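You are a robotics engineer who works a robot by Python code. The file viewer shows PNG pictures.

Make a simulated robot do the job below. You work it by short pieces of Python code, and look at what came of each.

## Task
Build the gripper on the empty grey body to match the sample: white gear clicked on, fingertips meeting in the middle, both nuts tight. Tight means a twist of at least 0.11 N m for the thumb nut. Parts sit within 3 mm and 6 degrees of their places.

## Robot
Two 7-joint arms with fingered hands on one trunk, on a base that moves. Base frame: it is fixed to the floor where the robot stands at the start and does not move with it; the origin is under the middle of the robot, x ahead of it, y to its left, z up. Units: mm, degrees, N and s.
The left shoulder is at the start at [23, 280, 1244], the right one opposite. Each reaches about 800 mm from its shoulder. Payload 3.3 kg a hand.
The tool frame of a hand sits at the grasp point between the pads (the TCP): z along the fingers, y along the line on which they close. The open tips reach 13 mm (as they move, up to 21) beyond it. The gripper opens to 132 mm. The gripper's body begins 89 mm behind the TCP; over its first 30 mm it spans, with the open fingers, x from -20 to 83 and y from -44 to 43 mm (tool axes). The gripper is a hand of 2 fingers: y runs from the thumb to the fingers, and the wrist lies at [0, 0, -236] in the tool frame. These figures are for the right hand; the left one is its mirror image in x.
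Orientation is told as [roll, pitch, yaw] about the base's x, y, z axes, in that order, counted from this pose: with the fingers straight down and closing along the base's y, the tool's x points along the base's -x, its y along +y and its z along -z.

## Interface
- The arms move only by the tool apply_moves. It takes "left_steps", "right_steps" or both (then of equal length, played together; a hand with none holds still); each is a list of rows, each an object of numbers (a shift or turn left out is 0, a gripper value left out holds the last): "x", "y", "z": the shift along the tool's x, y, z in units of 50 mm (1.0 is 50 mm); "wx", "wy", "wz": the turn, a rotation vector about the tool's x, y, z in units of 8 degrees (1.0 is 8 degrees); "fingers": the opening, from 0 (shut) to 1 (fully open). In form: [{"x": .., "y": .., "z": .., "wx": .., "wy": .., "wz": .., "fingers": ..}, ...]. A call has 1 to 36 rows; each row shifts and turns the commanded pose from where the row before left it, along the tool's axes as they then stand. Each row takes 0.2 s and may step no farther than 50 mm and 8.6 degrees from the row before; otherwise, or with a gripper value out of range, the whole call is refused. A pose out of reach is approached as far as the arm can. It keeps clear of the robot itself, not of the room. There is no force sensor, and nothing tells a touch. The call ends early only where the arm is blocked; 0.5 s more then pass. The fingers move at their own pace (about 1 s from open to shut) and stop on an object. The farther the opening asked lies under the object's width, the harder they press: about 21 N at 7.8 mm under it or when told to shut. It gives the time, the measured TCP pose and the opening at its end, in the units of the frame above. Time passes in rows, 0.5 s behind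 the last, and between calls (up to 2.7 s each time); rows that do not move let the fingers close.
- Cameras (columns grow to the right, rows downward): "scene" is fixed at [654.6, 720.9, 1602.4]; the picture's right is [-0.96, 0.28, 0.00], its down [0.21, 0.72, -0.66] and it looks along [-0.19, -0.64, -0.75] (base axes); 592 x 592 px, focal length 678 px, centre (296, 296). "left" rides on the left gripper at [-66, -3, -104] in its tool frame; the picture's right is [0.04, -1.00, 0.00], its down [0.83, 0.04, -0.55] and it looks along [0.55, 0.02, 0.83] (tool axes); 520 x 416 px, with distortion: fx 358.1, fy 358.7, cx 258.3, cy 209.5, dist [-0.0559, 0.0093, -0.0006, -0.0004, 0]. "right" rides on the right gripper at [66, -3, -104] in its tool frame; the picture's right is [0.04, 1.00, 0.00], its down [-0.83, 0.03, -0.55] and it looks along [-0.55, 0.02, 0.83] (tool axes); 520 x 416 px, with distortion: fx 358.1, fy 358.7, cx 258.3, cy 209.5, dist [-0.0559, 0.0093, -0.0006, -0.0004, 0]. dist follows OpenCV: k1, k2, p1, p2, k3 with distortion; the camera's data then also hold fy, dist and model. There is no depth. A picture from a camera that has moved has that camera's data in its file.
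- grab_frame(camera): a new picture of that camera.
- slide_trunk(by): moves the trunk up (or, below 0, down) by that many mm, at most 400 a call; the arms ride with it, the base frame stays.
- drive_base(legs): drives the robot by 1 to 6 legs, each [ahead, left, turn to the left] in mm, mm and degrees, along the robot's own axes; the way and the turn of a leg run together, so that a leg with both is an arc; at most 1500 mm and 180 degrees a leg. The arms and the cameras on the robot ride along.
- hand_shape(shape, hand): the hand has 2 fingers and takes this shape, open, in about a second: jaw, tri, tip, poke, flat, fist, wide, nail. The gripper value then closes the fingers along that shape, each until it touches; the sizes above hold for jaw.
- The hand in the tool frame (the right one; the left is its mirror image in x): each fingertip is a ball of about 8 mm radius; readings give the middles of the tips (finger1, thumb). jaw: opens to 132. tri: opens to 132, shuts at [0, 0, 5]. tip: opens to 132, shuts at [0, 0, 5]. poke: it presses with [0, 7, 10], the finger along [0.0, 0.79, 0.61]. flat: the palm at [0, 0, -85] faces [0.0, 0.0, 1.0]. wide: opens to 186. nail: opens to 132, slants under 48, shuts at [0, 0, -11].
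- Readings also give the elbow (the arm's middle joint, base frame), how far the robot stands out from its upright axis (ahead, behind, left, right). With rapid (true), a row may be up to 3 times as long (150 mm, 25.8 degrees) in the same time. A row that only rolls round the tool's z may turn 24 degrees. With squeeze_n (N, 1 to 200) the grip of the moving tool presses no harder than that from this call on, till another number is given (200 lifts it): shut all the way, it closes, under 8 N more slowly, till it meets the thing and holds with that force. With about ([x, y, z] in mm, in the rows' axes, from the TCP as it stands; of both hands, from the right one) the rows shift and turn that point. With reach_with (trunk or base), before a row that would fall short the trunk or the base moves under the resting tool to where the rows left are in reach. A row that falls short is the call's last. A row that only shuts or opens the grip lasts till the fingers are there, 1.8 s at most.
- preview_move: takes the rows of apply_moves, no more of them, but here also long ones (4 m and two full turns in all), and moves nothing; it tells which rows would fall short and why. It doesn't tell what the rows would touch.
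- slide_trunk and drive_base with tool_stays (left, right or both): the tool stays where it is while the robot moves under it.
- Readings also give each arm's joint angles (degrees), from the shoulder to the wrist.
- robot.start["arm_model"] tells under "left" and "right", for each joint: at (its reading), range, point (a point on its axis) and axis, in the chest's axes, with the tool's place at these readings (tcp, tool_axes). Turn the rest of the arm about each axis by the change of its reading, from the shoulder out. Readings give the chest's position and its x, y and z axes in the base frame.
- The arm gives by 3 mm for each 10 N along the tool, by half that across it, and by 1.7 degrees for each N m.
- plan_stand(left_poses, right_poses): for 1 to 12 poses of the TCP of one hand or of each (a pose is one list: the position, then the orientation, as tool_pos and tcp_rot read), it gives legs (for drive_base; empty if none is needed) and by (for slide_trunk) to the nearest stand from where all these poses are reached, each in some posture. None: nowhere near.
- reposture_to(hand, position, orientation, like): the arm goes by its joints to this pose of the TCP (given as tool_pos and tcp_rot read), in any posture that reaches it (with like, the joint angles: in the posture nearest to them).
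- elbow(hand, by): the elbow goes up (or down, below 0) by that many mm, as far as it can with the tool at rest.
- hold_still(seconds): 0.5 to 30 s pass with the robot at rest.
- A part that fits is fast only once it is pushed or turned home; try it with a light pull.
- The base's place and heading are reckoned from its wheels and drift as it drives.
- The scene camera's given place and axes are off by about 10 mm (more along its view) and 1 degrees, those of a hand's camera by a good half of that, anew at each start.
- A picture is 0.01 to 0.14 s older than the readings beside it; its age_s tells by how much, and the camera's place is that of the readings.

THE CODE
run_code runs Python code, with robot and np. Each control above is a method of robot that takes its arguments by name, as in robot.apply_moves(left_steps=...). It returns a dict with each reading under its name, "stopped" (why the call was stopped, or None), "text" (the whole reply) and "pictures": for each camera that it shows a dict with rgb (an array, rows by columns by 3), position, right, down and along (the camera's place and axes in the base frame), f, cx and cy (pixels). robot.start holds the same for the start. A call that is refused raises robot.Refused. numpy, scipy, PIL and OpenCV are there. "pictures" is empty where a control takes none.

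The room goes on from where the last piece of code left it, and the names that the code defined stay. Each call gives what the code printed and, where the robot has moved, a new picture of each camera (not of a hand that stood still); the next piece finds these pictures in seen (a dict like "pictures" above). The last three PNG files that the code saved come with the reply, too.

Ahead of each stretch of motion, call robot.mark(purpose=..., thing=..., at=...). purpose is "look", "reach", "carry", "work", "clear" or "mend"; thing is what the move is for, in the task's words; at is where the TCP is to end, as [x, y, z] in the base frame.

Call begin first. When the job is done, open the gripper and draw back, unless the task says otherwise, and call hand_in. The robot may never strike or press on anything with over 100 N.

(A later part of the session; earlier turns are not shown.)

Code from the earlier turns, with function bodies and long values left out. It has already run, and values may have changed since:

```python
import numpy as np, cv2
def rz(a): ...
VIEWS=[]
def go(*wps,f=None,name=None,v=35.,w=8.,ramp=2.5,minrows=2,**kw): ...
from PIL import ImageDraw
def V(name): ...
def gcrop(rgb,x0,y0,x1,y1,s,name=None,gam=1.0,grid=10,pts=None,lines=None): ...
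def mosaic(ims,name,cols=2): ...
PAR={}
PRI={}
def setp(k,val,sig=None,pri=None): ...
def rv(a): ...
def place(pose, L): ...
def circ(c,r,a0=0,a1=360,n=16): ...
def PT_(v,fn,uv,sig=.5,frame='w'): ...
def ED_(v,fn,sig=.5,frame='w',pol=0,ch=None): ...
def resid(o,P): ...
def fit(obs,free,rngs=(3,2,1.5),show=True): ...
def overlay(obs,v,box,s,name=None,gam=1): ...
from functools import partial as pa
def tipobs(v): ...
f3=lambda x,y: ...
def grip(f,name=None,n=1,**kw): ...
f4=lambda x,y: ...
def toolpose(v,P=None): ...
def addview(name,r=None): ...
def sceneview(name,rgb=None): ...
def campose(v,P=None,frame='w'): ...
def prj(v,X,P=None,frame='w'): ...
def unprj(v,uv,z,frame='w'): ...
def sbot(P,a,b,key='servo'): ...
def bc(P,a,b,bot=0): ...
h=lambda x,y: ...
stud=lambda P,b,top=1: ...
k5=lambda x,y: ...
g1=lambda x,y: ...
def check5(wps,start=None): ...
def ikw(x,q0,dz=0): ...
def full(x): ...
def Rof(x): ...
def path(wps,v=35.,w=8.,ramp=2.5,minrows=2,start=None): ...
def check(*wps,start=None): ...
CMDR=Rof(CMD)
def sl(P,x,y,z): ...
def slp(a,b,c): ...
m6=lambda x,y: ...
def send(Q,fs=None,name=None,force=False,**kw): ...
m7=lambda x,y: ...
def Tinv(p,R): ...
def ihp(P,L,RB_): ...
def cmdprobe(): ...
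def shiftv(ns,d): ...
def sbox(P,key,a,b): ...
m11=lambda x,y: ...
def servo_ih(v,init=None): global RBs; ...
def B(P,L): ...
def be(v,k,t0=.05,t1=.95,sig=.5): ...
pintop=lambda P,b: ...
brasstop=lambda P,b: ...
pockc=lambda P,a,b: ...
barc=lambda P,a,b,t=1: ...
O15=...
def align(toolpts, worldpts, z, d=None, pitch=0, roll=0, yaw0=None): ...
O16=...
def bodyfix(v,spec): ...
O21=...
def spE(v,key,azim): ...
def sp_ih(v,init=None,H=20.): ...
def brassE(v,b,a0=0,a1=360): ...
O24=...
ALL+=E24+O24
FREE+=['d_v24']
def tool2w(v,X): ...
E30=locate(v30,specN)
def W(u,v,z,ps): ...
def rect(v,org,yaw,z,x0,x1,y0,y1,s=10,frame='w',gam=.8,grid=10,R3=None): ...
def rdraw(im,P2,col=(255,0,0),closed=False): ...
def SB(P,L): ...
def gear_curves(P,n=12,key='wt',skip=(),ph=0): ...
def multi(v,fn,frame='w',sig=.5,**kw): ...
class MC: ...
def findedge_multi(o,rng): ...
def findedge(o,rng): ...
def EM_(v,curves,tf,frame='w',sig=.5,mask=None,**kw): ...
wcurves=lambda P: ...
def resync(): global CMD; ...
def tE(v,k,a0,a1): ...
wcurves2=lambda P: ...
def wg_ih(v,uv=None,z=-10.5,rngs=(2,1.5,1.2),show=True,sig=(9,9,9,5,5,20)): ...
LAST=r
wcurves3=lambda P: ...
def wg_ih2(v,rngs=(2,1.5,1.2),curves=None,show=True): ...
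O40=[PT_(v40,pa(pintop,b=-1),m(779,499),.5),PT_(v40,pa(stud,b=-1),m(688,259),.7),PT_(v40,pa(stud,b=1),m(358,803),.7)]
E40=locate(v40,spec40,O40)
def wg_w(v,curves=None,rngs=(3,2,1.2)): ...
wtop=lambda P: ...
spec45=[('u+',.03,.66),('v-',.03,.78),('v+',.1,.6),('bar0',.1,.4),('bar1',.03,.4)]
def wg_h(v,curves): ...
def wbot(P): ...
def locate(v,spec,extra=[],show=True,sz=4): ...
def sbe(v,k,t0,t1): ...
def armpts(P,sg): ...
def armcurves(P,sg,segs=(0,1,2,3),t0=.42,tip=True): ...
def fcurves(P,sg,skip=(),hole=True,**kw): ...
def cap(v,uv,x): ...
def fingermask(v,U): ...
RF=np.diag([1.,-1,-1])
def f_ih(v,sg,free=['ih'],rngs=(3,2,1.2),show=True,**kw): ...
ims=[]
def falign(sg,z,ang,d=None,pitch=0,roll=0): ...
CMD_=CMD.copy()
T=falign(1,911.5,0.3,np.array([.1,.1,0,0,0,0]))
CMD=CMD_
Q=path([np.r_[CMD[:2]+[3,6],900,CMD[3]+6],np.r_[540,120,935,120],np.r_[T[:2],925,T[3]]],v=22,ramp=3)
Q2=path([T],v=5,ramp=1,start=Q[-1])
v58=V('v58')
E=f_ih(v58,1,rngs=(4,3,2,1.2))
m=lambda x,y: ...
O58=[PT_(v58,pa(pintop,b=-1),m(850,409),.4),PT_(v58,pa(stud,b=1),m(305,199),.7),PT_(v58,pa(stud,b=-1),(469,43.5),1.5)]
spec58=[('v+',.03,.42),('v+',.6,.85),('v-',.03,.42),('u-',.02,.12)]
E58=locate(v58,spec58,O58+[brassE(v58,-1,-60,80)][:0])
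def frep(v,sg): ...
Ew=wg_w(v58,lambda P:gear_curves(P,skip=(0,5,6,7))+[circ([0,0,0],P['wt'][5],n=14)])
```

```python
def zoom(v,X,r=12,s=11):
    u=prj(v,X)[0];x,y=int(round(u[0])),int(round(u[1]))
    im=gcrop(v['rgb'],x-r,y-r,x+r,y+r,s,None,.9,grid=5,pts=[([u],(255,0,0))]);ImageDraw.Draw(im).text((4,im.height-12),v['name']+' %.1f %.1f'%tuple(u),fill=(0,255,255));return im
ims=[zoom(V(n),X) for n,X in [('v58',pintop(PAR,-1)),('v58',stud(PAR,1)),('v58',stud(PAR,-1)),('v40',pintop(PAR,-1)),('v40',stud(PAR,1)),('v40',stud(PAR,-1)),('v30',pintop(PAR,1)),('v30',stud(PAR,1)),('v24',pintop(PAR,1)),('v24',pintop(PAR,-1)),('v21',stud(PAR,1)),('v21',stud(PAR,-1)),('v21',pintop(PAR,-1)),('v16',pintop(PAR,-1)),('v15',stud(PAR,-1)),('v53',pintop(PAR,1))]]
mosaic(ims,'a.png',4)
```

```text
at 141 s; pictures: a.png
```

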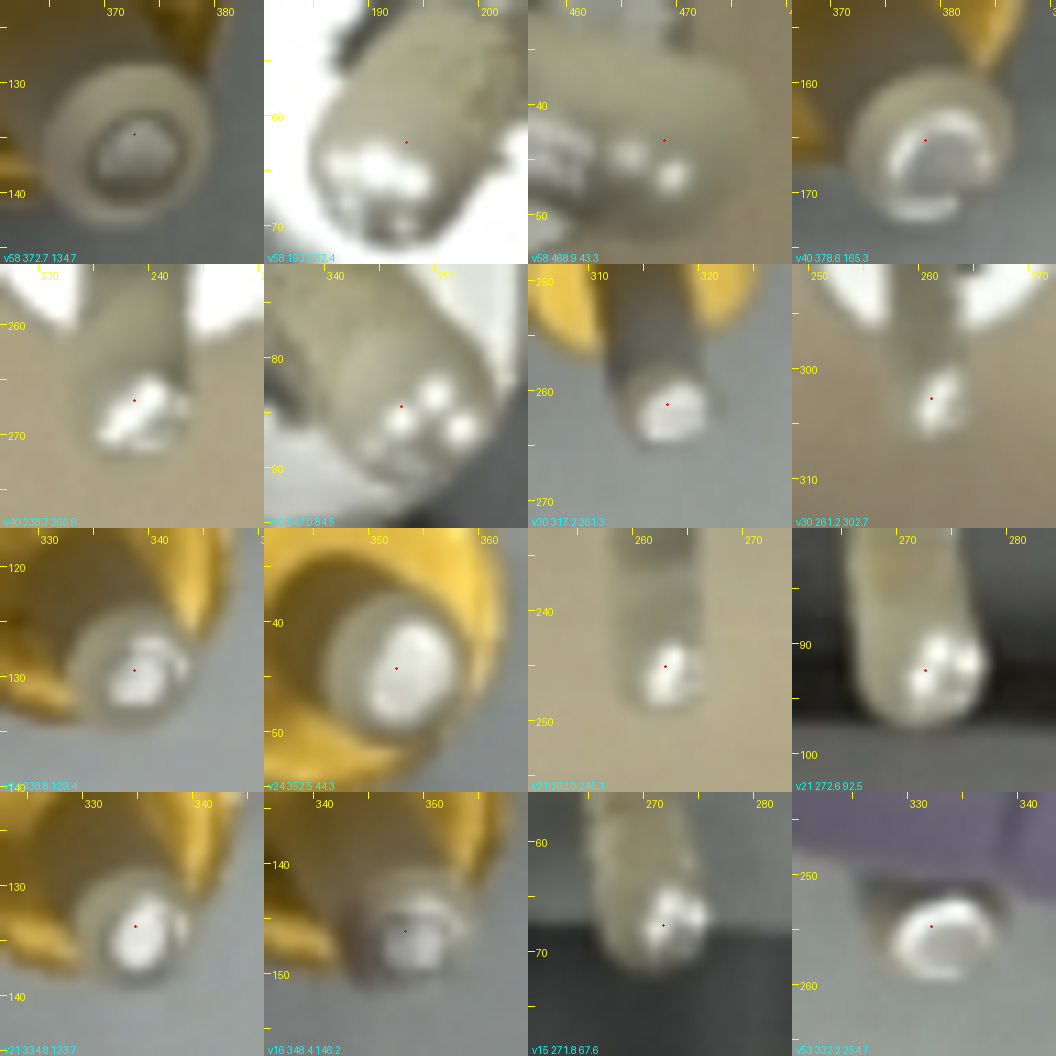

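```python
def isp(o,f): return False
# drop the old coarse clicks on pins and studs by lowering their weight
for o in O15+O16+O21+O24+O40+O58:
    if o['kind']=='pt': o['sig']=max(o['sig'],1.5)
NP=[PT_(V(n),pa(pintop,b=b),uv,.3) for n,b,uv in [('v58',-1,(372.9,136.3)),('v40',-1,(379.9,166.9)),('v30',1,(317.6,262.2)),('v24',1,(339.5,130.0)),('v24',-1,(353.3,44.6)),('v21',-1,(335.3,134.6)),('v16',-1,(349.4,146.7)),('v53',1,(333.2,256.0))]]
NS=[PT_(V(n),pa(stud,b=b),uv,.6) for n,b,uv in [('v58',1,(191.8,65.3)),('v58',-1,(469.3,44.7)),('v40',1,(238.6,267.2)),('v40',-1,(348.4,86.0)),('v30',1,(261,302.3)),('v21',1,(262.7,245.0)),('v21',-1,(273,92)),('v15',-1,(271.6,67.4))]]
E53=locate(V('v53'),spec45,show=False)
edg=lambda E:[o for o in E if o['kind']=='edge']
ALL+=NP+NS+edg(E58)+edg(E40)+edg(E30)+edg(E53);FREE+=['d_v58','d_v40','d_v30','d_v53']
for n in ('v58','v40','v30','v53'): PRI['d_'+n]=(np.zeros(6),np.array([.7,.7,.7,.12,.12,.12]))
for o in ALL:
    if o['kind']=='edge' and 'uv' in o: o['frozen']=True
PRI['sp2']=(np.array([505,289,870.4]),np.array([5,5,.5]));PAR['sp2']=np.array([505.1,289.1,870])
import time;t0=time.time()
fit(ALL,FREE,(2,),show=False);print(time.time()-t0)
for k in ['cam','body','bdim','stud','pin','bar','zt','d_v58','d_v40','d_v30','d_v24']: print(k,PAR[k])
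print([resid(o,PAR).round(1) for o in NP+NS])
E=f_ih(v58,1);frep(v58,1)
```

```text
173.58484387397766
cam [ 1.47 -5.43 -2.38 -0.74  0.18  0.2 ]
body [623.36 171.37 888.65 -10.96]
bdim [-72.21  25.92  49.42]
stud [35.08 32.96]
pin [-27.78  16.11  11.3   22.44   5.2 ]
bar [-67.35 -60.59  33.79  11.82]
zt [850.66]
d_v58 [-0.48  0.72  0.    0.05  0.08  0.01]
d_v40 [-0.04 -0.1   0.46  0.16  0.09  0.1 ]
d_v30 [-0.02  0.3  -0.19 -0.08  0.06  0.06]
d_v24 [ 0.16 -0.69  0.36 -0.01  0.07 -0.21]
[array([ 0.1, -0. ]), array([-0.3, -0.3]), array([ 0.1, -0. ]), array([ 0., -0.]), array([0.2, 0.1]), array([ 0.2, -0.1]), array([-0.1,  0.3]), array([-0.1,  0. ]), array([ 1.5, -1.9]), array([-0.2, -0.3]), array([0.3, 0.1]), array([-0.5, -1.3]), array([0.4, 0.7]), array([0.5, 0.3]), array([-0. ,  0.4]), array([0.5, 0.2])]
ih [ 22.69  -1.85 -10.06  -2.38   0.7   -6.68] +- [0.13 0.03 0.28 0.21 0.15 0.05]
rms {'v58': 0.29}
hole bottom [598.61 193.33 913.54] pin [599.15 192.47 911.09] angle 0.47 top z 921.53 tilt [-0.5 -2.4]
at 141 s; pictures: none, as the robot has not moved
```

```python
def pinE(v,b): return ED_(v,lambda P:circ(pintop(P,b)[0]-[0,0,1.0],2.25,110,260,8),.4)
def fstep(T,name,sg,spec,extra=None,v=2,skip=()):
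    prev=VIEWS[-1]['name'];r=go(*T,v=v,ramp=1,name=name);vv=V(name);PAR['d_'+name]=PAR['d_'+prev].copy()
    Eb=locate(vv,spec,extra(vv) if extra else [])
    E=f_ih(vv,sg,skip=skip);return vv,E+Eb,frep(vv,sg)
wref=lambda v:[EM_(v,lambda P:gear_curves(P,skip=(0,1,11,5,6,7))+[circ([0,0,0],P['wt'][5],n=14)],lambda P,L:place(P['wgw'],L),sig=.6)]
setp('wgw',[626.0,183.0,909.0,193.5,0,0],[2,2,.2,10,.2,.2]);Ew=wg_w(v58,lambda P:gear_curves(P,skip=(0,5,6,7))+[circ([0,0,0],P['wt'][5],n=14)])
T=CMD.copy();T[:3]+=[0.45,-0.75,-1.4]
v59,E,hb=fstep([T],'v59',1,spec58,wref)
e=pintop(PAR,1)[0]-hb
if np.abs(e[:2]).max()<.9:
    T[:2]+=0.8*e[:2];T1=T.copy();T1[2]-=.5;T[2]+=e[2]-4.5
    v60,E,hb=fstep([T1,T],'v60',1,spec58,wref,v=1.6)
overlay(E,VIEWS[-1],(170,20,400,220),4.6,'a.png',.8)
```

```text
wgw [626.08 183.49 909.22 193.95   0.01  -0.  ] +- [0.03 0.02 0.17 0.08 0.2  0.2 ]
rms {'v58': 0.22}
t 141.7 pos [579.0, 197.7, 909.3] rot [0.0, -0.1, 162.6] cmd [577.31 197.14 910.1  162.8    0.     0.  ] err [ 1.69  0.56 -0.8 ] w 5.4 tips [[0.4, 9.3, -10.9], [-0.6, -11.6, -12.7]] q [89.0, 51.9, -113.8, 130.7, -71.2, -16.5, -80.5] chest [296.5, 478.6, 1300.4]
d_v59 [ 0.5   1.15 -0.43  0.03  0.06 -0.06] +- [0.04 0.06 0.11 0.08 0.09 0.06]
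rms {'v59': 0.31}
ih [ 22.72  -1.83 -10.13  -2.49   0.66  -6.75] +- [0.14 0.03 0.28 0.2  0.15 0.04]
rms {'v59': 0.34}
hole bottom [600.06 192.94 911.79] pin [599.15 192.47 911.09] angle 0.46 top z 919.78 tilt [-0.4 -2.5]
at 142 s; pictures: scene, a.png
```

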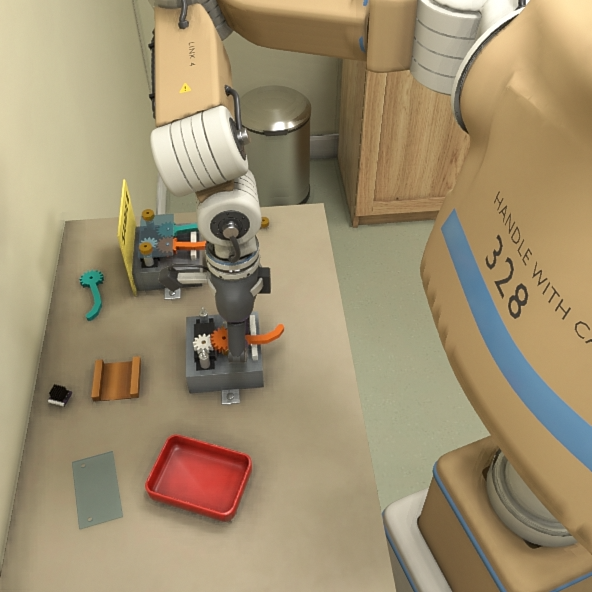

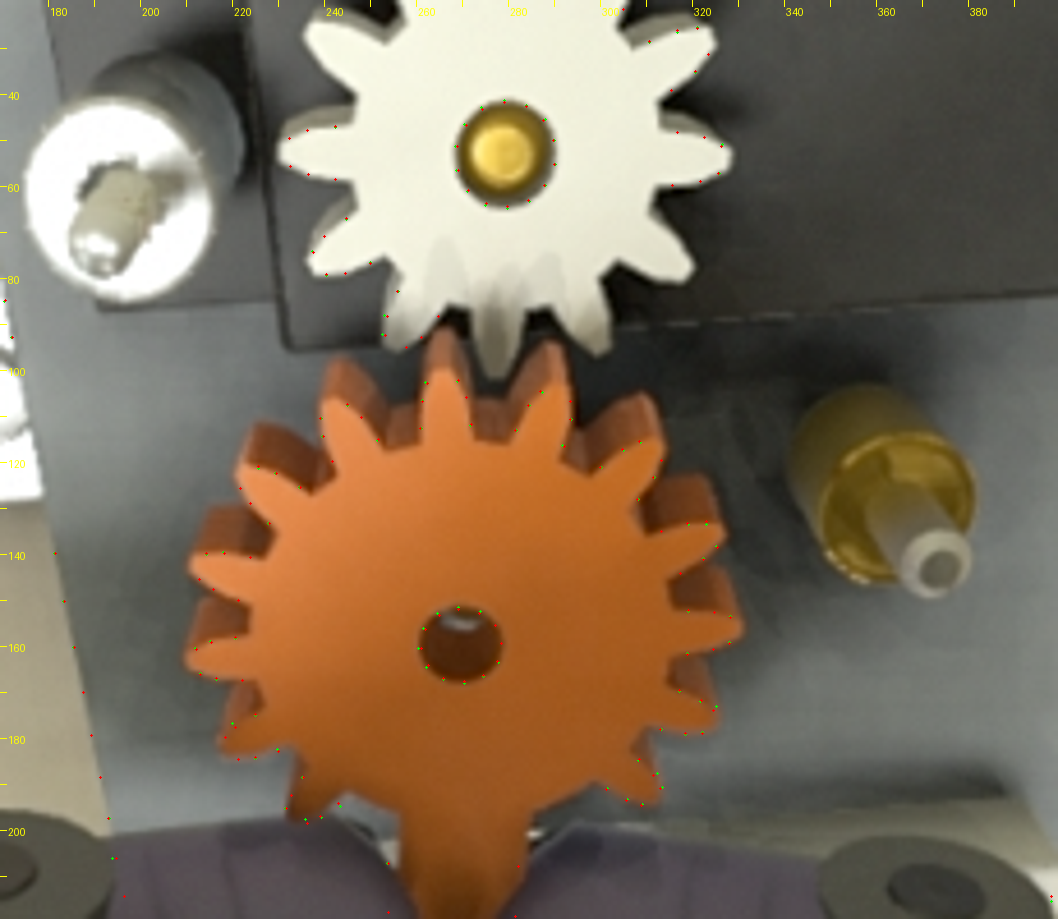

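```python
T[:2]+=[-0.55,-0.4];T1=T.copy();T1[2]-=.3;T[2]-=5.2
v60,E,hb=fstep([T1,T],'v60',1,spec58,wref,v=1.6)
overlay(E,v60,(170,20,400,220),4.6,'a.png',.8)
```

```text
t 142.9 pos [578.3, 196.9, 906.6] rot [0.0, -0.1, 162.6] cmd [576.76 196.74 904.9  162.8    0.     0.  ] err [1.54 0.16 1.7 ] w 5.4 tips [[0.4, 9.3, -10.9], [-0.6, -11.6, -12.7]] q [88.2, 52.1, -114.0, 130.3, -70.7, -17.3, -81.2] chest [296.3, 478.7, 1300.4]
d_v60 [-0.19  0.34  0.62  0.02  0.08 -0.05] +- [0.04 0.05 0.1  0.08 0.09 0.06]
rms {'v60': 0.27}
ih [ 24.02  -2.28 -12.83  -9.35   5.05  -6.84] +- [0.2  0.04 0.4  0.32 0.24 0.08]
rms {'v60': 0.28}
hole bottom [600.56 190.71 910.46] pin [599.15 192.47 911.09] angle 0.95 top z 918.32 tilt [-4.4 -9.6]
at 143 s; pictures: scene, right, a.png
```

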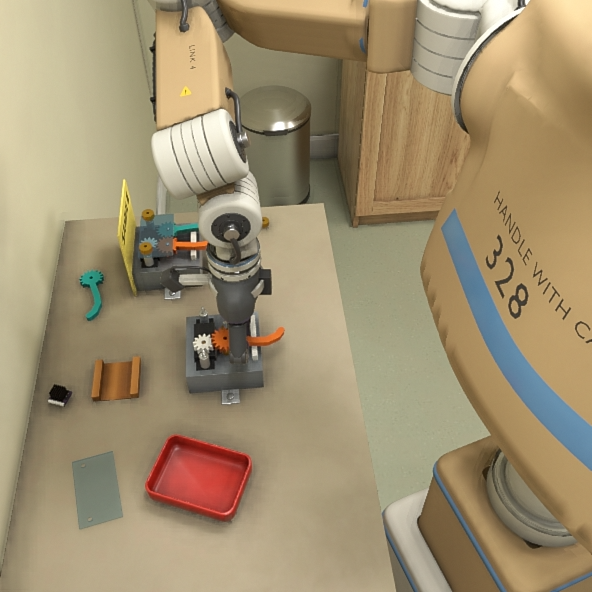

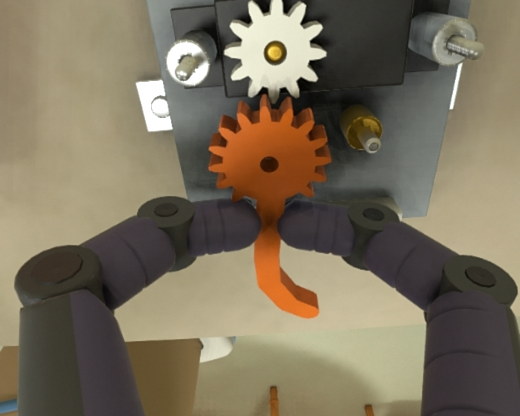

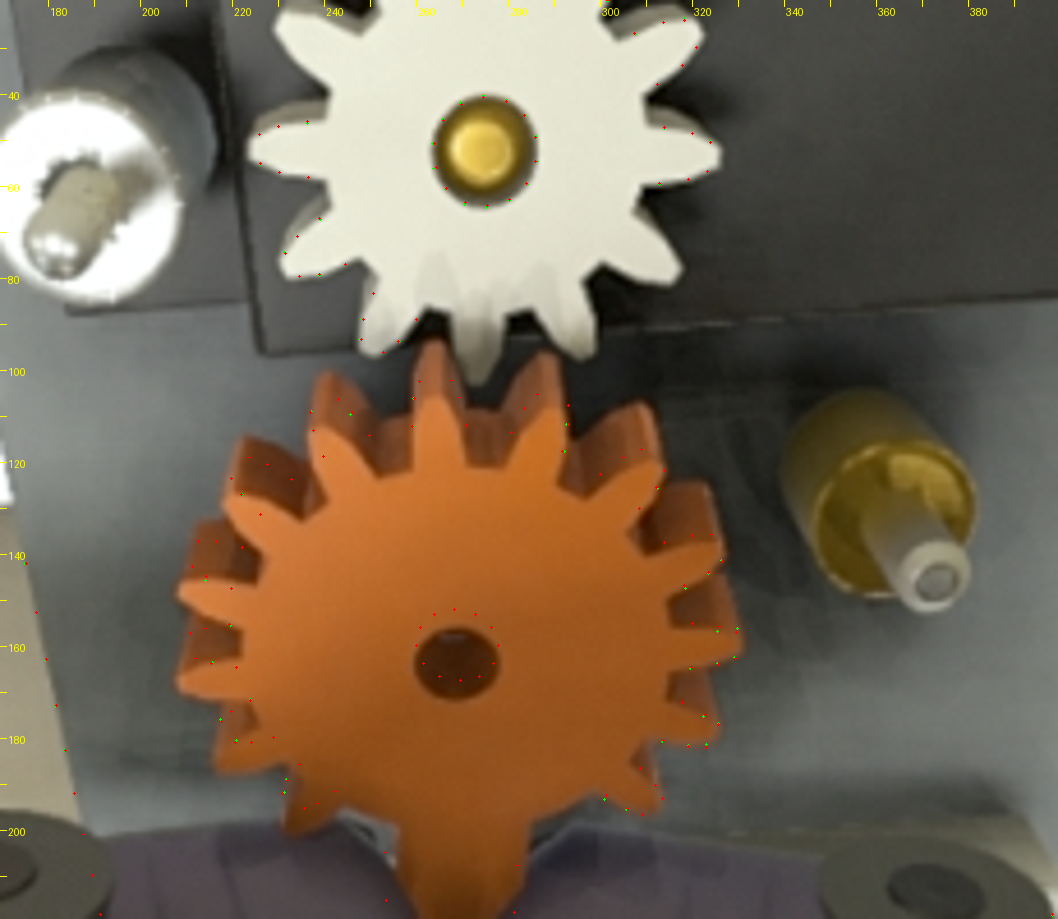

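```python
def f_init(v,sg,hole,tip,z=-10):
    A=armpts(PAR,sg)
    Ob=[PT_(v,lambda P:ihp(P,[0,0,0],RF),hole,.3,'t'),PT_(v,lambda P:ihp(P,A[4],RF),tip,1,'t')]
    return Ob
print(prj(v59,ihp(dict(PAR,ih=np.array([22.72,-1.83,-10.13,-2.49,.66,-6.75])),armpts(PAR,1)[4],RF),None,'t'))
PAR['ih']=np.array([22.7,-2,-13,-2.5,8,-6.7]);PRI['ih']=(PAR['ih'].copy(),np.array([3,3,5,5,10,10.]))
print(prj(v60,ihp(PAR,[[0,0,0],armpts(PAR,1)[4]],RF),None,'t'))
E=f_ih(v60,1,rngs=(3,2,1.2));frep(v60,1)
mosaic([overlay(E,v60,(190,85,360,335),3.3,None,.7),gcrop(v59['rgb'],190,85,360,335,3.3,None,.7)],'a.png')
```

```text
[[307.34 321.41]]
[[269.64 164.32]
 [305.5  308.22]]
ih [ 22.33  -2.19 -12.17  -1.81   5.86  -7.34] +- [0.14 0.03 0.28 0.17 0.13 0.05]
rms {'v60': 0.29}
hole bottom [599.28 192.12 909.7 ] pin [599.15 192.47 911.09] angle 1.17 top z 917.66 tilt [-5.6 -2.2]
at 143 s; pictures: a.png
```

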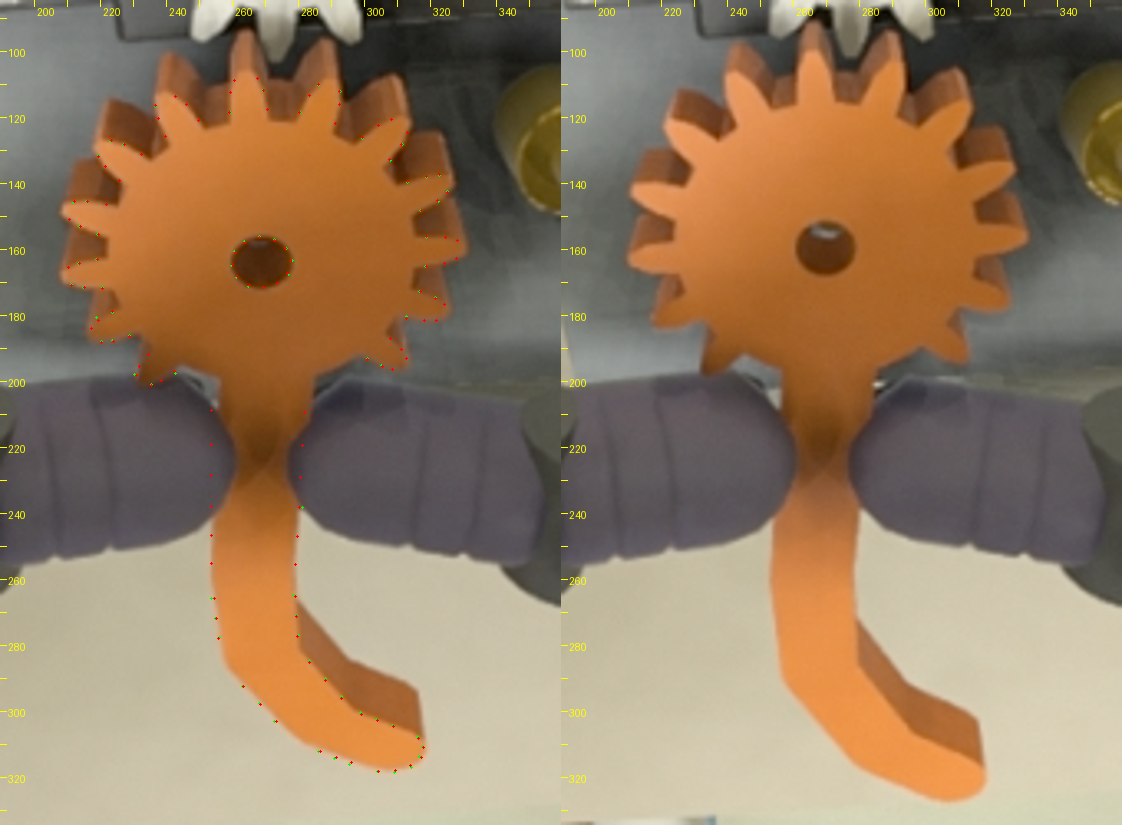

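```python
hbt=ihp(PAR,[0,0,-8],RF)[0]
hw=CMD[:3]+CMDR@hbt
def about(hw,hbt,yaw,pitch,roll=0):
    R=Rof((0,0,0,yaw,pitch,roll));return np.r_[hw-R@hbt,yaw,pitch,roll]
ev=np.array([np.sin(np.radians(11)),np.cos(np.radians(11)),0]);eu=np.array([np.cos(np.radians(11)),-np.sin(np.radians(11)),0])
T1=about(hw+0.55*ev-0.1*eu,hbt,CMD[3]-0.6,-5.5,0);T2=T1.copy();T2[2]-=2.5
print(T1)
Q=np.vstack([path([T1],v=1.5,w=2,ramp=1),path([T2],v=1.3,ramp=1,start=T1)])
r=send(Q,None,'v61');v61=V('v61');PAR['d_v61']=PAR['d_v60'].copy()
Eb=locate(v61,spec58,wref(v61));E=f_ih(v61,1,rngs=(4,3,2,1.2));frep(v61,1)
overlay(E+Eb,v61,(170,20,400,340),3.4,'a.png',.8)
```

```text
[576.53 197.63 907.14 162.2   -5.5    0.  ]
t 144.6 pos [577.8, 197.9, 907.2] rot [0.1, -5.5, 162.3] cmd [576.53 197.63 904.64 162.2   -5.5    0.  ] err [1.27 0.27 2.56] w 5.4 tips [[0.4, 9.3, -10.9], [-0.6, -11.6, -12.7]] q [88.5, 52.2, -114.3, 124.8, -68.8, -10.0, -86.4] chest [295.8, 478.3, 1304.9]
d_v61 [-0.36  0.05  1.01 -0.11  0.06  0.15] +- [0.05 0.05 0.1  0.08 0.09 0.06]
rms {'v61': 0.26}
ih [ 23.23  -1.87 -15.04   4.18   6.85  -6.81] +- [0.24 0.05 0.49 0.29 0.23 0.08]
rms {'v61': 0.25}
hole bottom [600.49 192.59 910.41] pin [599.15 192.47 911.09] angle -0.15 top z 918.38 tilt [-1.6  4.3]
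at 145 s; pictures: scene, right, a.png
```

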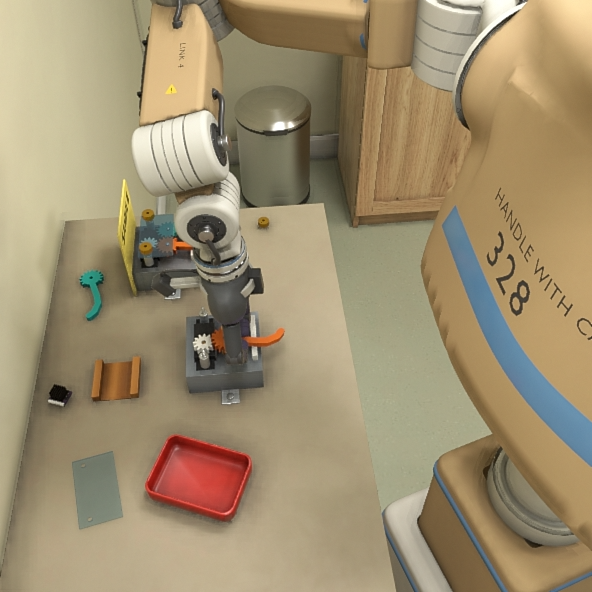

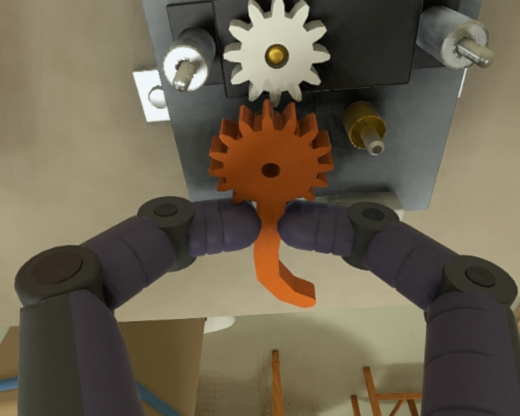

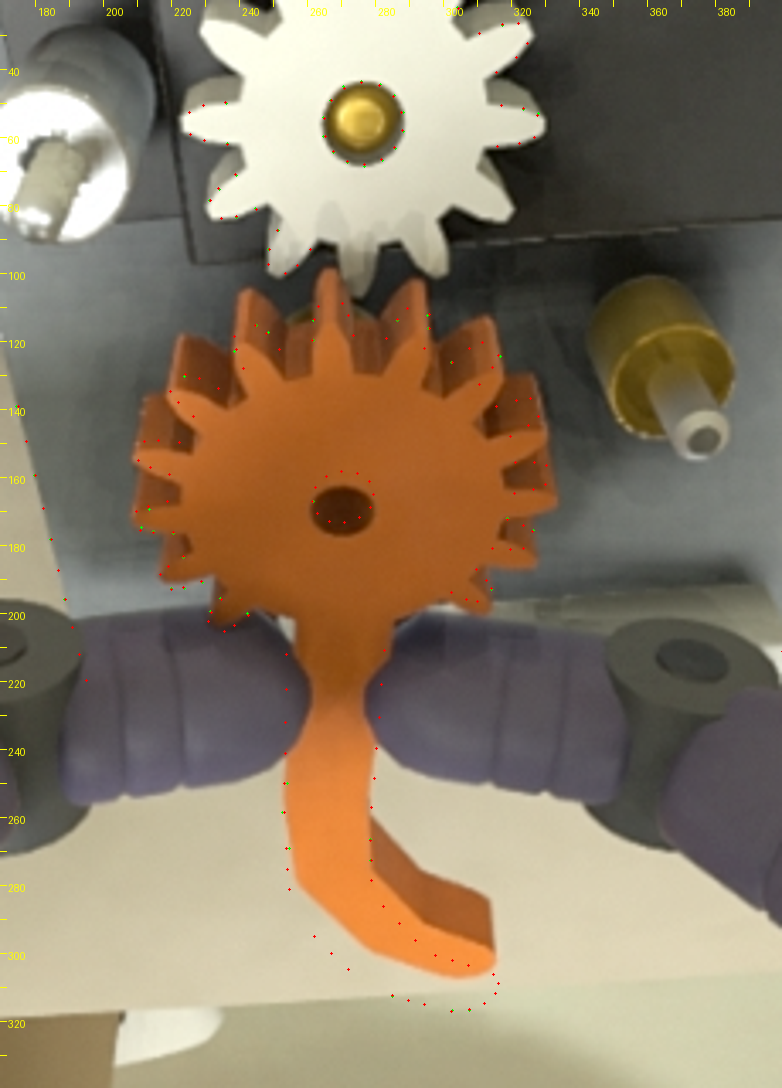

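```python
def f_scan(v,sg,pitches=range(-4,22,3),base=None,**kw):
    best=None;b=PAR['ih'].copy() if base is None else np.array(base,float)
    for p in pitches:
        x=b.copy();x[4]=p;x[2]=-10.1-22.5*np.sin(np.radians(p-.7));x[0]=22.7*np.cos(np.radians(p))-.04*p
        setp('ih',x,[3,3,5,5,10,10])
        E=f_ih(v,sg,rngs=(3,2,1.2),show=False,**kw);o=E[0];res=resid(o,PAR);sc=np.sum(o['ok']&(np.abs(res)<.5))
        if best is None or sc>best[0]: best=(sc,PAR['ih'].copy())
    setp('ih',best[1],[3,3,5,5,10,10]);print('inliers',best[0],'of',len(res))
    return f_ih(v,sg,rngs=(1.5,1.2),**kw)
E=f_scan(v61,1,range(8,20,2),[22,-2,-13,-2,10,-7]);frep(v61,1)
overlay(E,v61,(190,85,360,335),4.2,'a.png',.7)
print('pin1 pred',prj(v61,pintop(PAR,-1)),'brass2 base',)
gcrop(v61['rgb'],240,95,300,185,11,'b.png',.5,pts=[(prj(v61,circ(B(PAR,[-27.78,16.11,0])[0],5.2,n=40)),(0,255,255)),(prj(v61,circ(pintop(PAR,1)[0],1.2,n=20)),(0,255,0)),(prj(v61,ihp(PAR,circ([0,0,-8],2.56,n=24),RF),None,'t'),(255,0,0))])
```

```text
inliers 97 of 126
ih [ 21.77  -1.84 -14.75  -2.29  11.94  -6.54] +- [0.14 0.03 0.27 0.15 0.11 0.05]
rms {'v61': 0.25}
hole bottom [599.53 191.95 910.29] pin [599.15 192.47 911.09] angle 0.09 top z 918.24 tilt [-6.3 -2.5]
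pin1 pred [[376.75 148.26]] brass2 base
at 145 s; pictures: a.png, b.png
```

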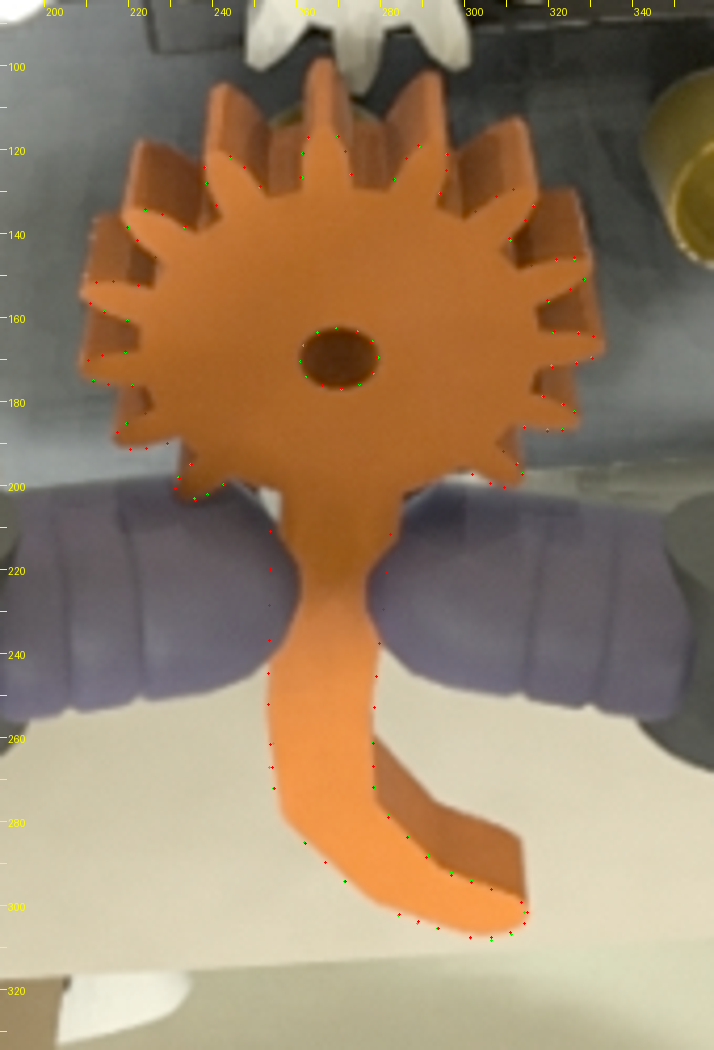

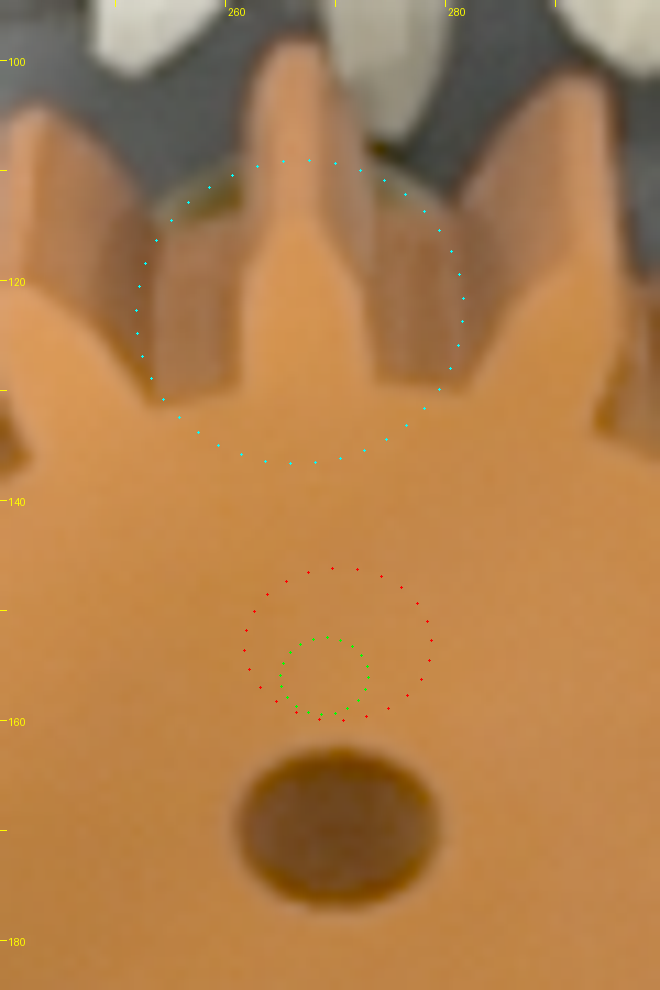

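```python
def snap(name):
    g=robot.grab_frame(camera='right');prev=VIEWS[-1]['name']
    v=addview(name,dict(LAST,pictures=g['pictures']));PAR['d_'+name]=PAR['d_'+prev].copy();return v
v62=snap('v62')
Eb=locate(v62,spec58,wref(v62));E=f_ih(v62,1);frep(v62,1)
print(LAST['text'])
```

```text
d_v62 [-0.37  0.05  0.99 -0.11  0.07  0.15] +- [0.05 0.05 0.1  0.08 0.09 0.06]
rms {'v62': 0.26}
ih [ 21.75  -1.84 -14.71  -2.3   11.97  -6.53] +- [0.14 0.03 0.27 0.15 0.12 0.05]
rms {'v62': 0.3}
hole bottom [599.51 191.96 910.23] pin [599.15 192.47 911.09] angle 0.08 top z 918.18 tilt [-6.3 -2.5]
t: 144.6
left_tool_pos: [598.0, 749.4, 1163.6]
left_tcp_rot: [0.0, 0.0, 6.0]
left_grip_width: 132.0
left_shape: jaw
left_fingertips: [[0.3, 74.0, 4.5], [-0.3, -75.0, 4.8]]
left_joint angles: [135.0, 32.8, -111.0, 117.2, -77.3, 34.8, -98.6]
left_elbow: [459.9, 916.1, 1481.0]
right_tool_pos: [577.8, 197.9, 907.2]
right_tcp_rot: [0.1, -5.5, 162.3]
right_grip_width: 5.4
right_shape: nail
right_fingertips: [[0.4, 9.3, -10.9], [-0.6, -11.6, -12.7]]
right_joint angles: [88.5, 52.2, -114.3, 124.8, -68.8, -10.0, -86.4]
right_elbow: [560.0, 7.8, 1286.6]
right joints allow a turn about the tool's z of: [260.0, -80.0]
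trunk travel left (down, up): [-585.0, 176.0]
robot x, y, heading: [289.9, 481.9, 6.0]
stands out: [424.0, 312.0, 483.0, 564.0]
chest position: [295.8, 478.3, 1304.9]
chest axes: [[0.9947, 0.1026, -0.0091], [-0.1026, 0.9947, 0.0003], [0.0091, 0.0006, 1.0]]
at 145 s; pictures: none, as the robot has not moved
```

```python
r=grip(0.0,squeeze_n=9,quiet=True)
hbt=ihp(PAR,[0,0,-8],RF)[0]
hw=CMD[:3]+CMDR@hbt
T1=about(hw+0.55*ev-0.55*eu+[0,0,.5],hbt,CMD[3]+.2,-12,0)
v63,E,hb=fstep([T1],'v63',1,spec58,wref,v=1.5)
overlay(E,v63,(170,20,400,340),3.2,'a.png',.7)
```

```text
t 146.2 pos [577.0, 198.6, 909.3] rot [0.0, -11.9, 162.3] cmd [575.73 198.31 907.88 162.4  -12.     0.  ] err [1.27 0.29 1.42] w 5.2 tips [[0.2, 10.0, -11.8], [-0.1, -10.7, -11.9]] q [88.7, 52.2, -113.4, 118.7, -68.8, -0.7, -92.1] chest [296.2, 478.2, 1304.9]
d_v63 [-0.16  0.44  0.42  0.04 -0.1   0.09] +- [0.06 0.05 0.09 0.08 0.08 0.05]
rms {'v63': 0.29}
ih [ 22.17  -1.48 -13.91  -0.21   9.58  -6.8 ] +- [0.13 0.03 0.26 0.15 0.11 0.04]
rms {'v63': 0.26}
hole bottom [599.15 192.9  909.34] pin [599.15 192.47 911.09] angle 0.24 top z 917.33 tilt [2.3 0.7]
at 146 s; pictures: scene, right, a.png
```

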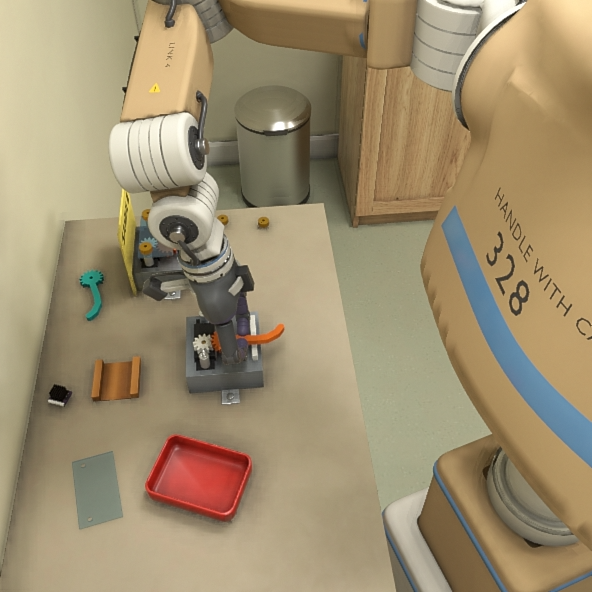

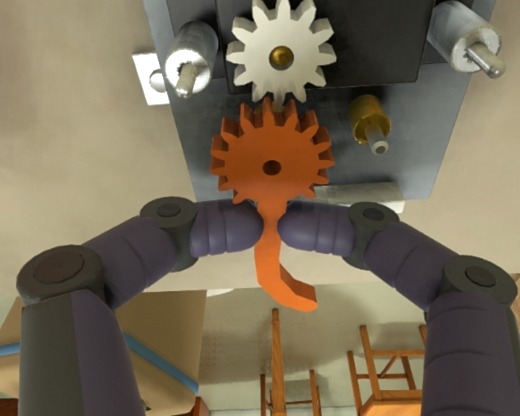

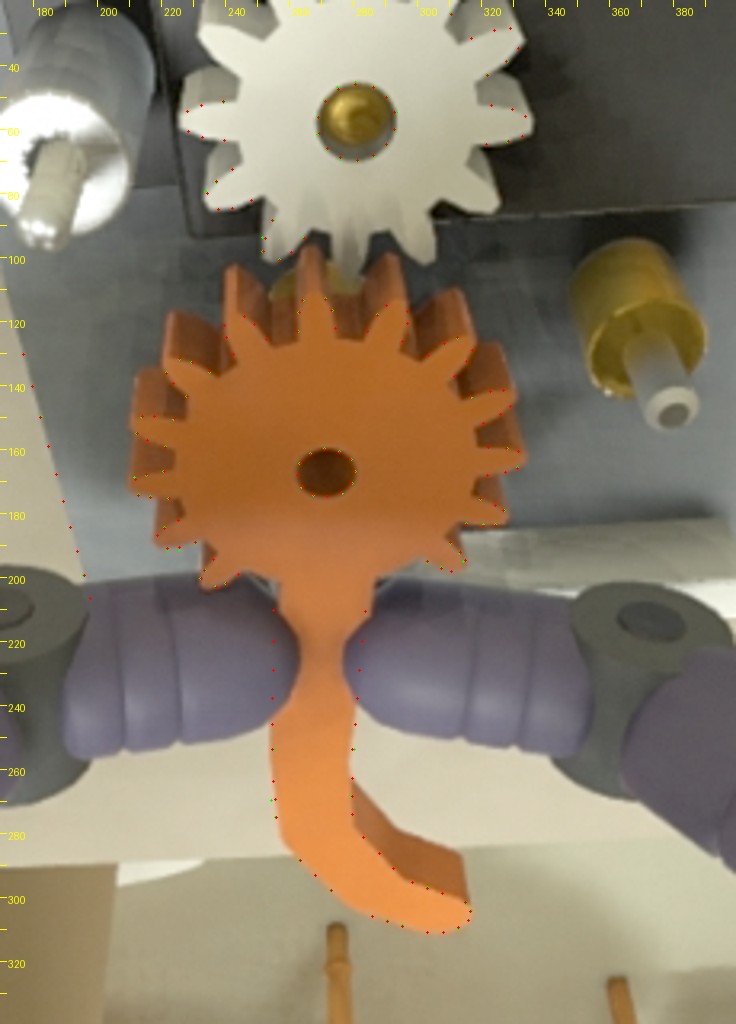

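```python
k=64
def feed(sg,spec,extra,zend,k,step=2.6,skip=(),maxn=5):
    for i in range(maxn):
        v=VIEWS[-1];hb=tool2w(v,ihp(PAR,[0,0,-8],RF))[0];e=pintop(PAR,sg)[0]-hb
        if hb[2]<zend+.4: break
        p0=PAR['ih'][4];T=CMD.copy();T[:2]+=np.clip(.7*e[:2],-.5,.5);T[2]-=min(step,hb[2]-zend)
        vv,E,hb2=fstep([T],'v%d'%k,sg,spec,extra,v=1.3,skip=skip);k+=1
        if abs(PAR['ih'][4]-p0)>2.2 or hb[2]-hb2[2]<.4*min(step,hb[2]-zend): print('catching');break
    return k,E
k,E=feed(1,spec58,wref,901,k)
overlay(E,VIEWS[-1],(170,20,400,340),3.2,'a.png',.7)
```

```text
t 147.0 pos [576.1, 198.8, 907.3] rot [0.0, -11.9, 162.3] cmd [575.74 198.   905.28 162.4  -12.     0.  ] err [0.36 0.8  2.02] w 5.2 tips [[0.2, 10.0, -11.8], [-0.1, -10.7, -11.9]] q [88.3, 52.0, -113.5, 118.3, -68.6, -1.0, -92.3] chest [295.8, 478.3, 1304.9]
d_v64 [-0.56  0.86  0.88  0.03 -0.07  0.05] +- [0.06 0.05 0.09 0.08 0.08 0.05]
rms {'v64': 0.33}
ih [ 23.02  -1.62 -14.82  -0.52  11.41  -6.75] +- [0.24 0.04 0.49 0.28 0.39 0.07]
rms {'v64': 0.22}
hole bottom [599.99 192.73 907.9 ] pin [599.15 192.47 911.09] angle 0.17 top z 915.9 tilt [0.5 0.3]
t 147.9 pos [576.1, 198.4, 904.0] rot [0.0, -11.9, 162.3] cmd [575.24 197.82 902.68 162.4  -12.     0.  ] err [0.86 0.58 1.32] w 5.2 tips [[0.1, 8.6, -10.9], [-0.1, -10.7, -11.9]] q [87.9, 52.0, -113.6, 117.9, -68.3, -1.3, -92.7] chest [295.4, 478.6, 1304.9]
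d_v65 [-0.37  0.6   0.81  0.03 -0.04  0.05] +- [0.06 0.05 0.09 0.07 0.08 0.06]
rms {'v65': 0.26}
ih [ 22.85  -1.67 -15.37   0.24  12.05  -7.56] +- [0.32 0.06 0.61 0.28 0.32 0.08]
rms {'v65': 0.27}
hole bottom [599.76 192.46 905.79] pin [599.15 192.47 911.09] angle 0.89 top z 913.79 tilt [-0.2  1.1]
t 148.9 pos [575.3, 198.0, 902.7] rot [0.0, -11.8, 162.3] cmd [574.81 197.83 900.08 162.4  -12.     0.  ] err [0.49 0.17 2.62] w 5.3 tips [[0.2, 9.9, -11.4], [-0.1, -10.7, -11.9]] q [87.5, 52.1, -113.7, 118.0, -68.1, -1.8, -92.7] chest [295.6, 478.6, 1304.9]
d_v66 [-0.92  0.13  1.46  0.03 -0.12  0.1 ] +- [0.06 0.05 0.09 0.07 0.08 0.06]
rms {'v66': 0.29}
ih [ 22.97  -1.97 -15.41  -0.13  12.43  -6.98] +- [0.31 0.07 0.61 0.3  0.28 0.12]
rms {'v66': 0.22}
hole bottom [599.04 192.19 903.89] pin [599.15 192.47 911.09] angle 0.4 top z 911.89 tilt [-0.6  0.6]
t 150.1 pos [576.4, 198.1, 898.1] rot [0.0, -11.9, 162.3] cmd [574.89 198.03 897.48 162.4  -12.     0.  ] err [1.51 0.07 0.62] w 4.9 tips [[0.2, 9.9, -11.4], [-0.1, -10.7, -11.9]] q [86.9, 51.7, -113.8, 117.2, -67.7, -2.0, -93.1] chest [295.9, 478.2, 1304.9]
d_v67 [-0.08  0.67  0.27  0.03 -0.04  0.03] +- [0.07 0.05 0.09 0.07 0.08 0.06]
rms {'v67': 0.31}
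ih [ 21.82  -1.41 -15.26  -0.04  11.9   -6.74] +- [0.13 0.03 0.26 0.14 0.1  0.04]
rms {'v67': 0.26}
hole bottom [598.61 192.73 900.15] pin [599.15 192.47 911.09] angle 0.08 top z 908.15 tilt [0.  0.7]
at 150 s; pictures: scene, right, a.png
```

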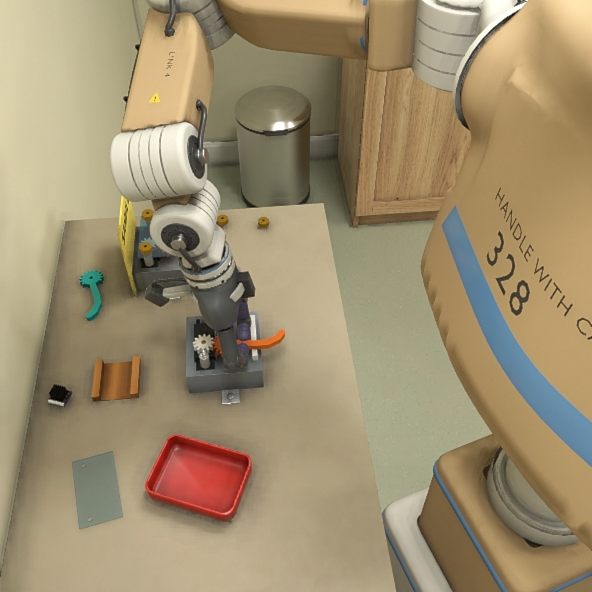

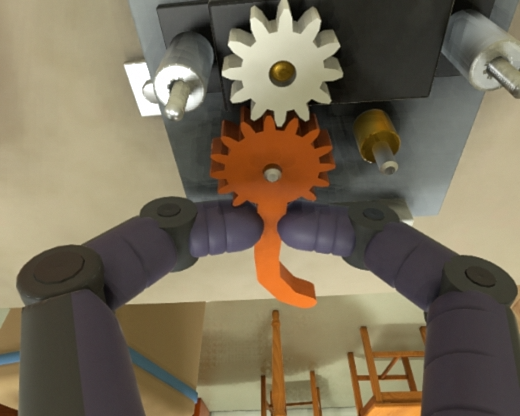

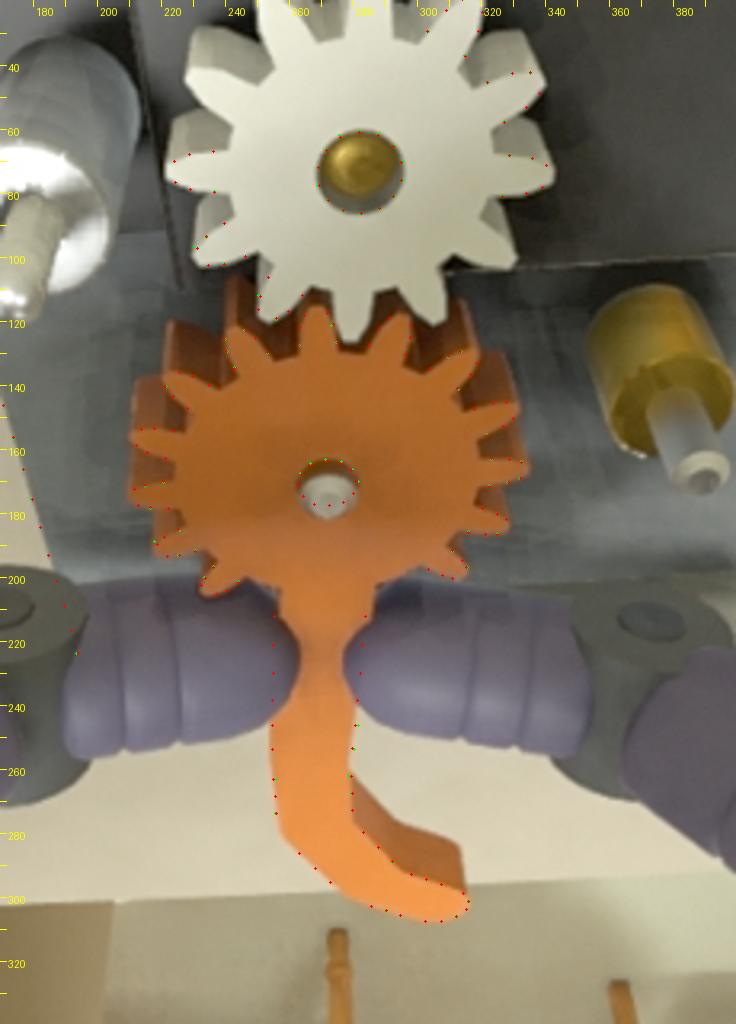

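```python
r=grip(0.125,quiet=True)
Tz=CMD.copy();Tz[2]=915
Q=path([Tz],v=8,ramp=1.5)
r=send(Q,None,'v68');v68=V('v68');PAR['d_v68']=np.array([-.7,-.5,.5,0,0,0])
Eb=locate(v68,[('v+',.03,.85),('v-',.03,.85),('u-',.02,.12)])
setp('ow',[599.15,192.5,908.5,-11],[2,2,1,5])
def f_w(v,sg,key,rngs=(3,2,1.2),**kw):
    E=[EM_(v,pa(fcurves,sg=sg,**kw),lambda P,L:place(P[key],L),sig=.4,mask=fingermask,ch=[1,0,-.3] if sg>0 else None)]
    fit(E,[key],rngs);return E
E=f_w(v68,1,'ow',hole=False);print('orange angle',PAR['ow'][3]-PAR['body'][3])
overlay(E+Eb,v68,(130,0,480,300),3,'a.png',.8)
gp=W(161.2,-108.9,847,76)
robot.mark(purpose='reach',thing='teal finger',at=[float(x) for x in gp[:3]])
r=go(np.r_[W(-35,16,936,168),-9],W(70,-15,942,120),W(155,-70,915,82),W(161.2,-108.9,878,76),v=28,ramp=3,f=0.16,name='v69')
```

```text
t 152.3 pos [574.8, 199.0, 916.5] rot [0.0, -11.9, 162.3] cmd [574.89 198.03 915.   162.4  -12.     0.  ] err [-0.09  0.97  1.5 ] w 15.3 tips [[-0.3, 16.2, -11.2], [0.4, -16.1, -11.8]] q [89.4, 52.6, -112.6, 119.9, -70.0, -0.1, -91.2] chest [296.2, 478.1, 1304.9]
d_v68 [-0.36  0.63  0.26 -0.   -0.05 -0.02] +- [0.24 0.1  0.14 0.12 0.11 0.09]
rms {'v68': 0.29}
ow [598.84 192.71 908.07 -11.1 ] +- [0.11 0.03 0.17 0.05]
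rms {'v68': 0.29}
orange angle -0.13504209446865723
t 156.8 pos [762.9, 34.8, 878.6] rot [0.1, 0.2, 65.0] cmd [760.83  33.79 878.    65.     0.     0.  ] err [2.07 1.01 0.6 ] w 21.2 tips [[0.3, 19.0, -11.5], [0.6, -18.8, -12.1]] q [84.3, 47.3, -114.6, 58.4, -62.8, 11.0, -44.3] chest [297.0, 479.9, 1302.5]
at 157 s; pictures: scene, right, a.png
```

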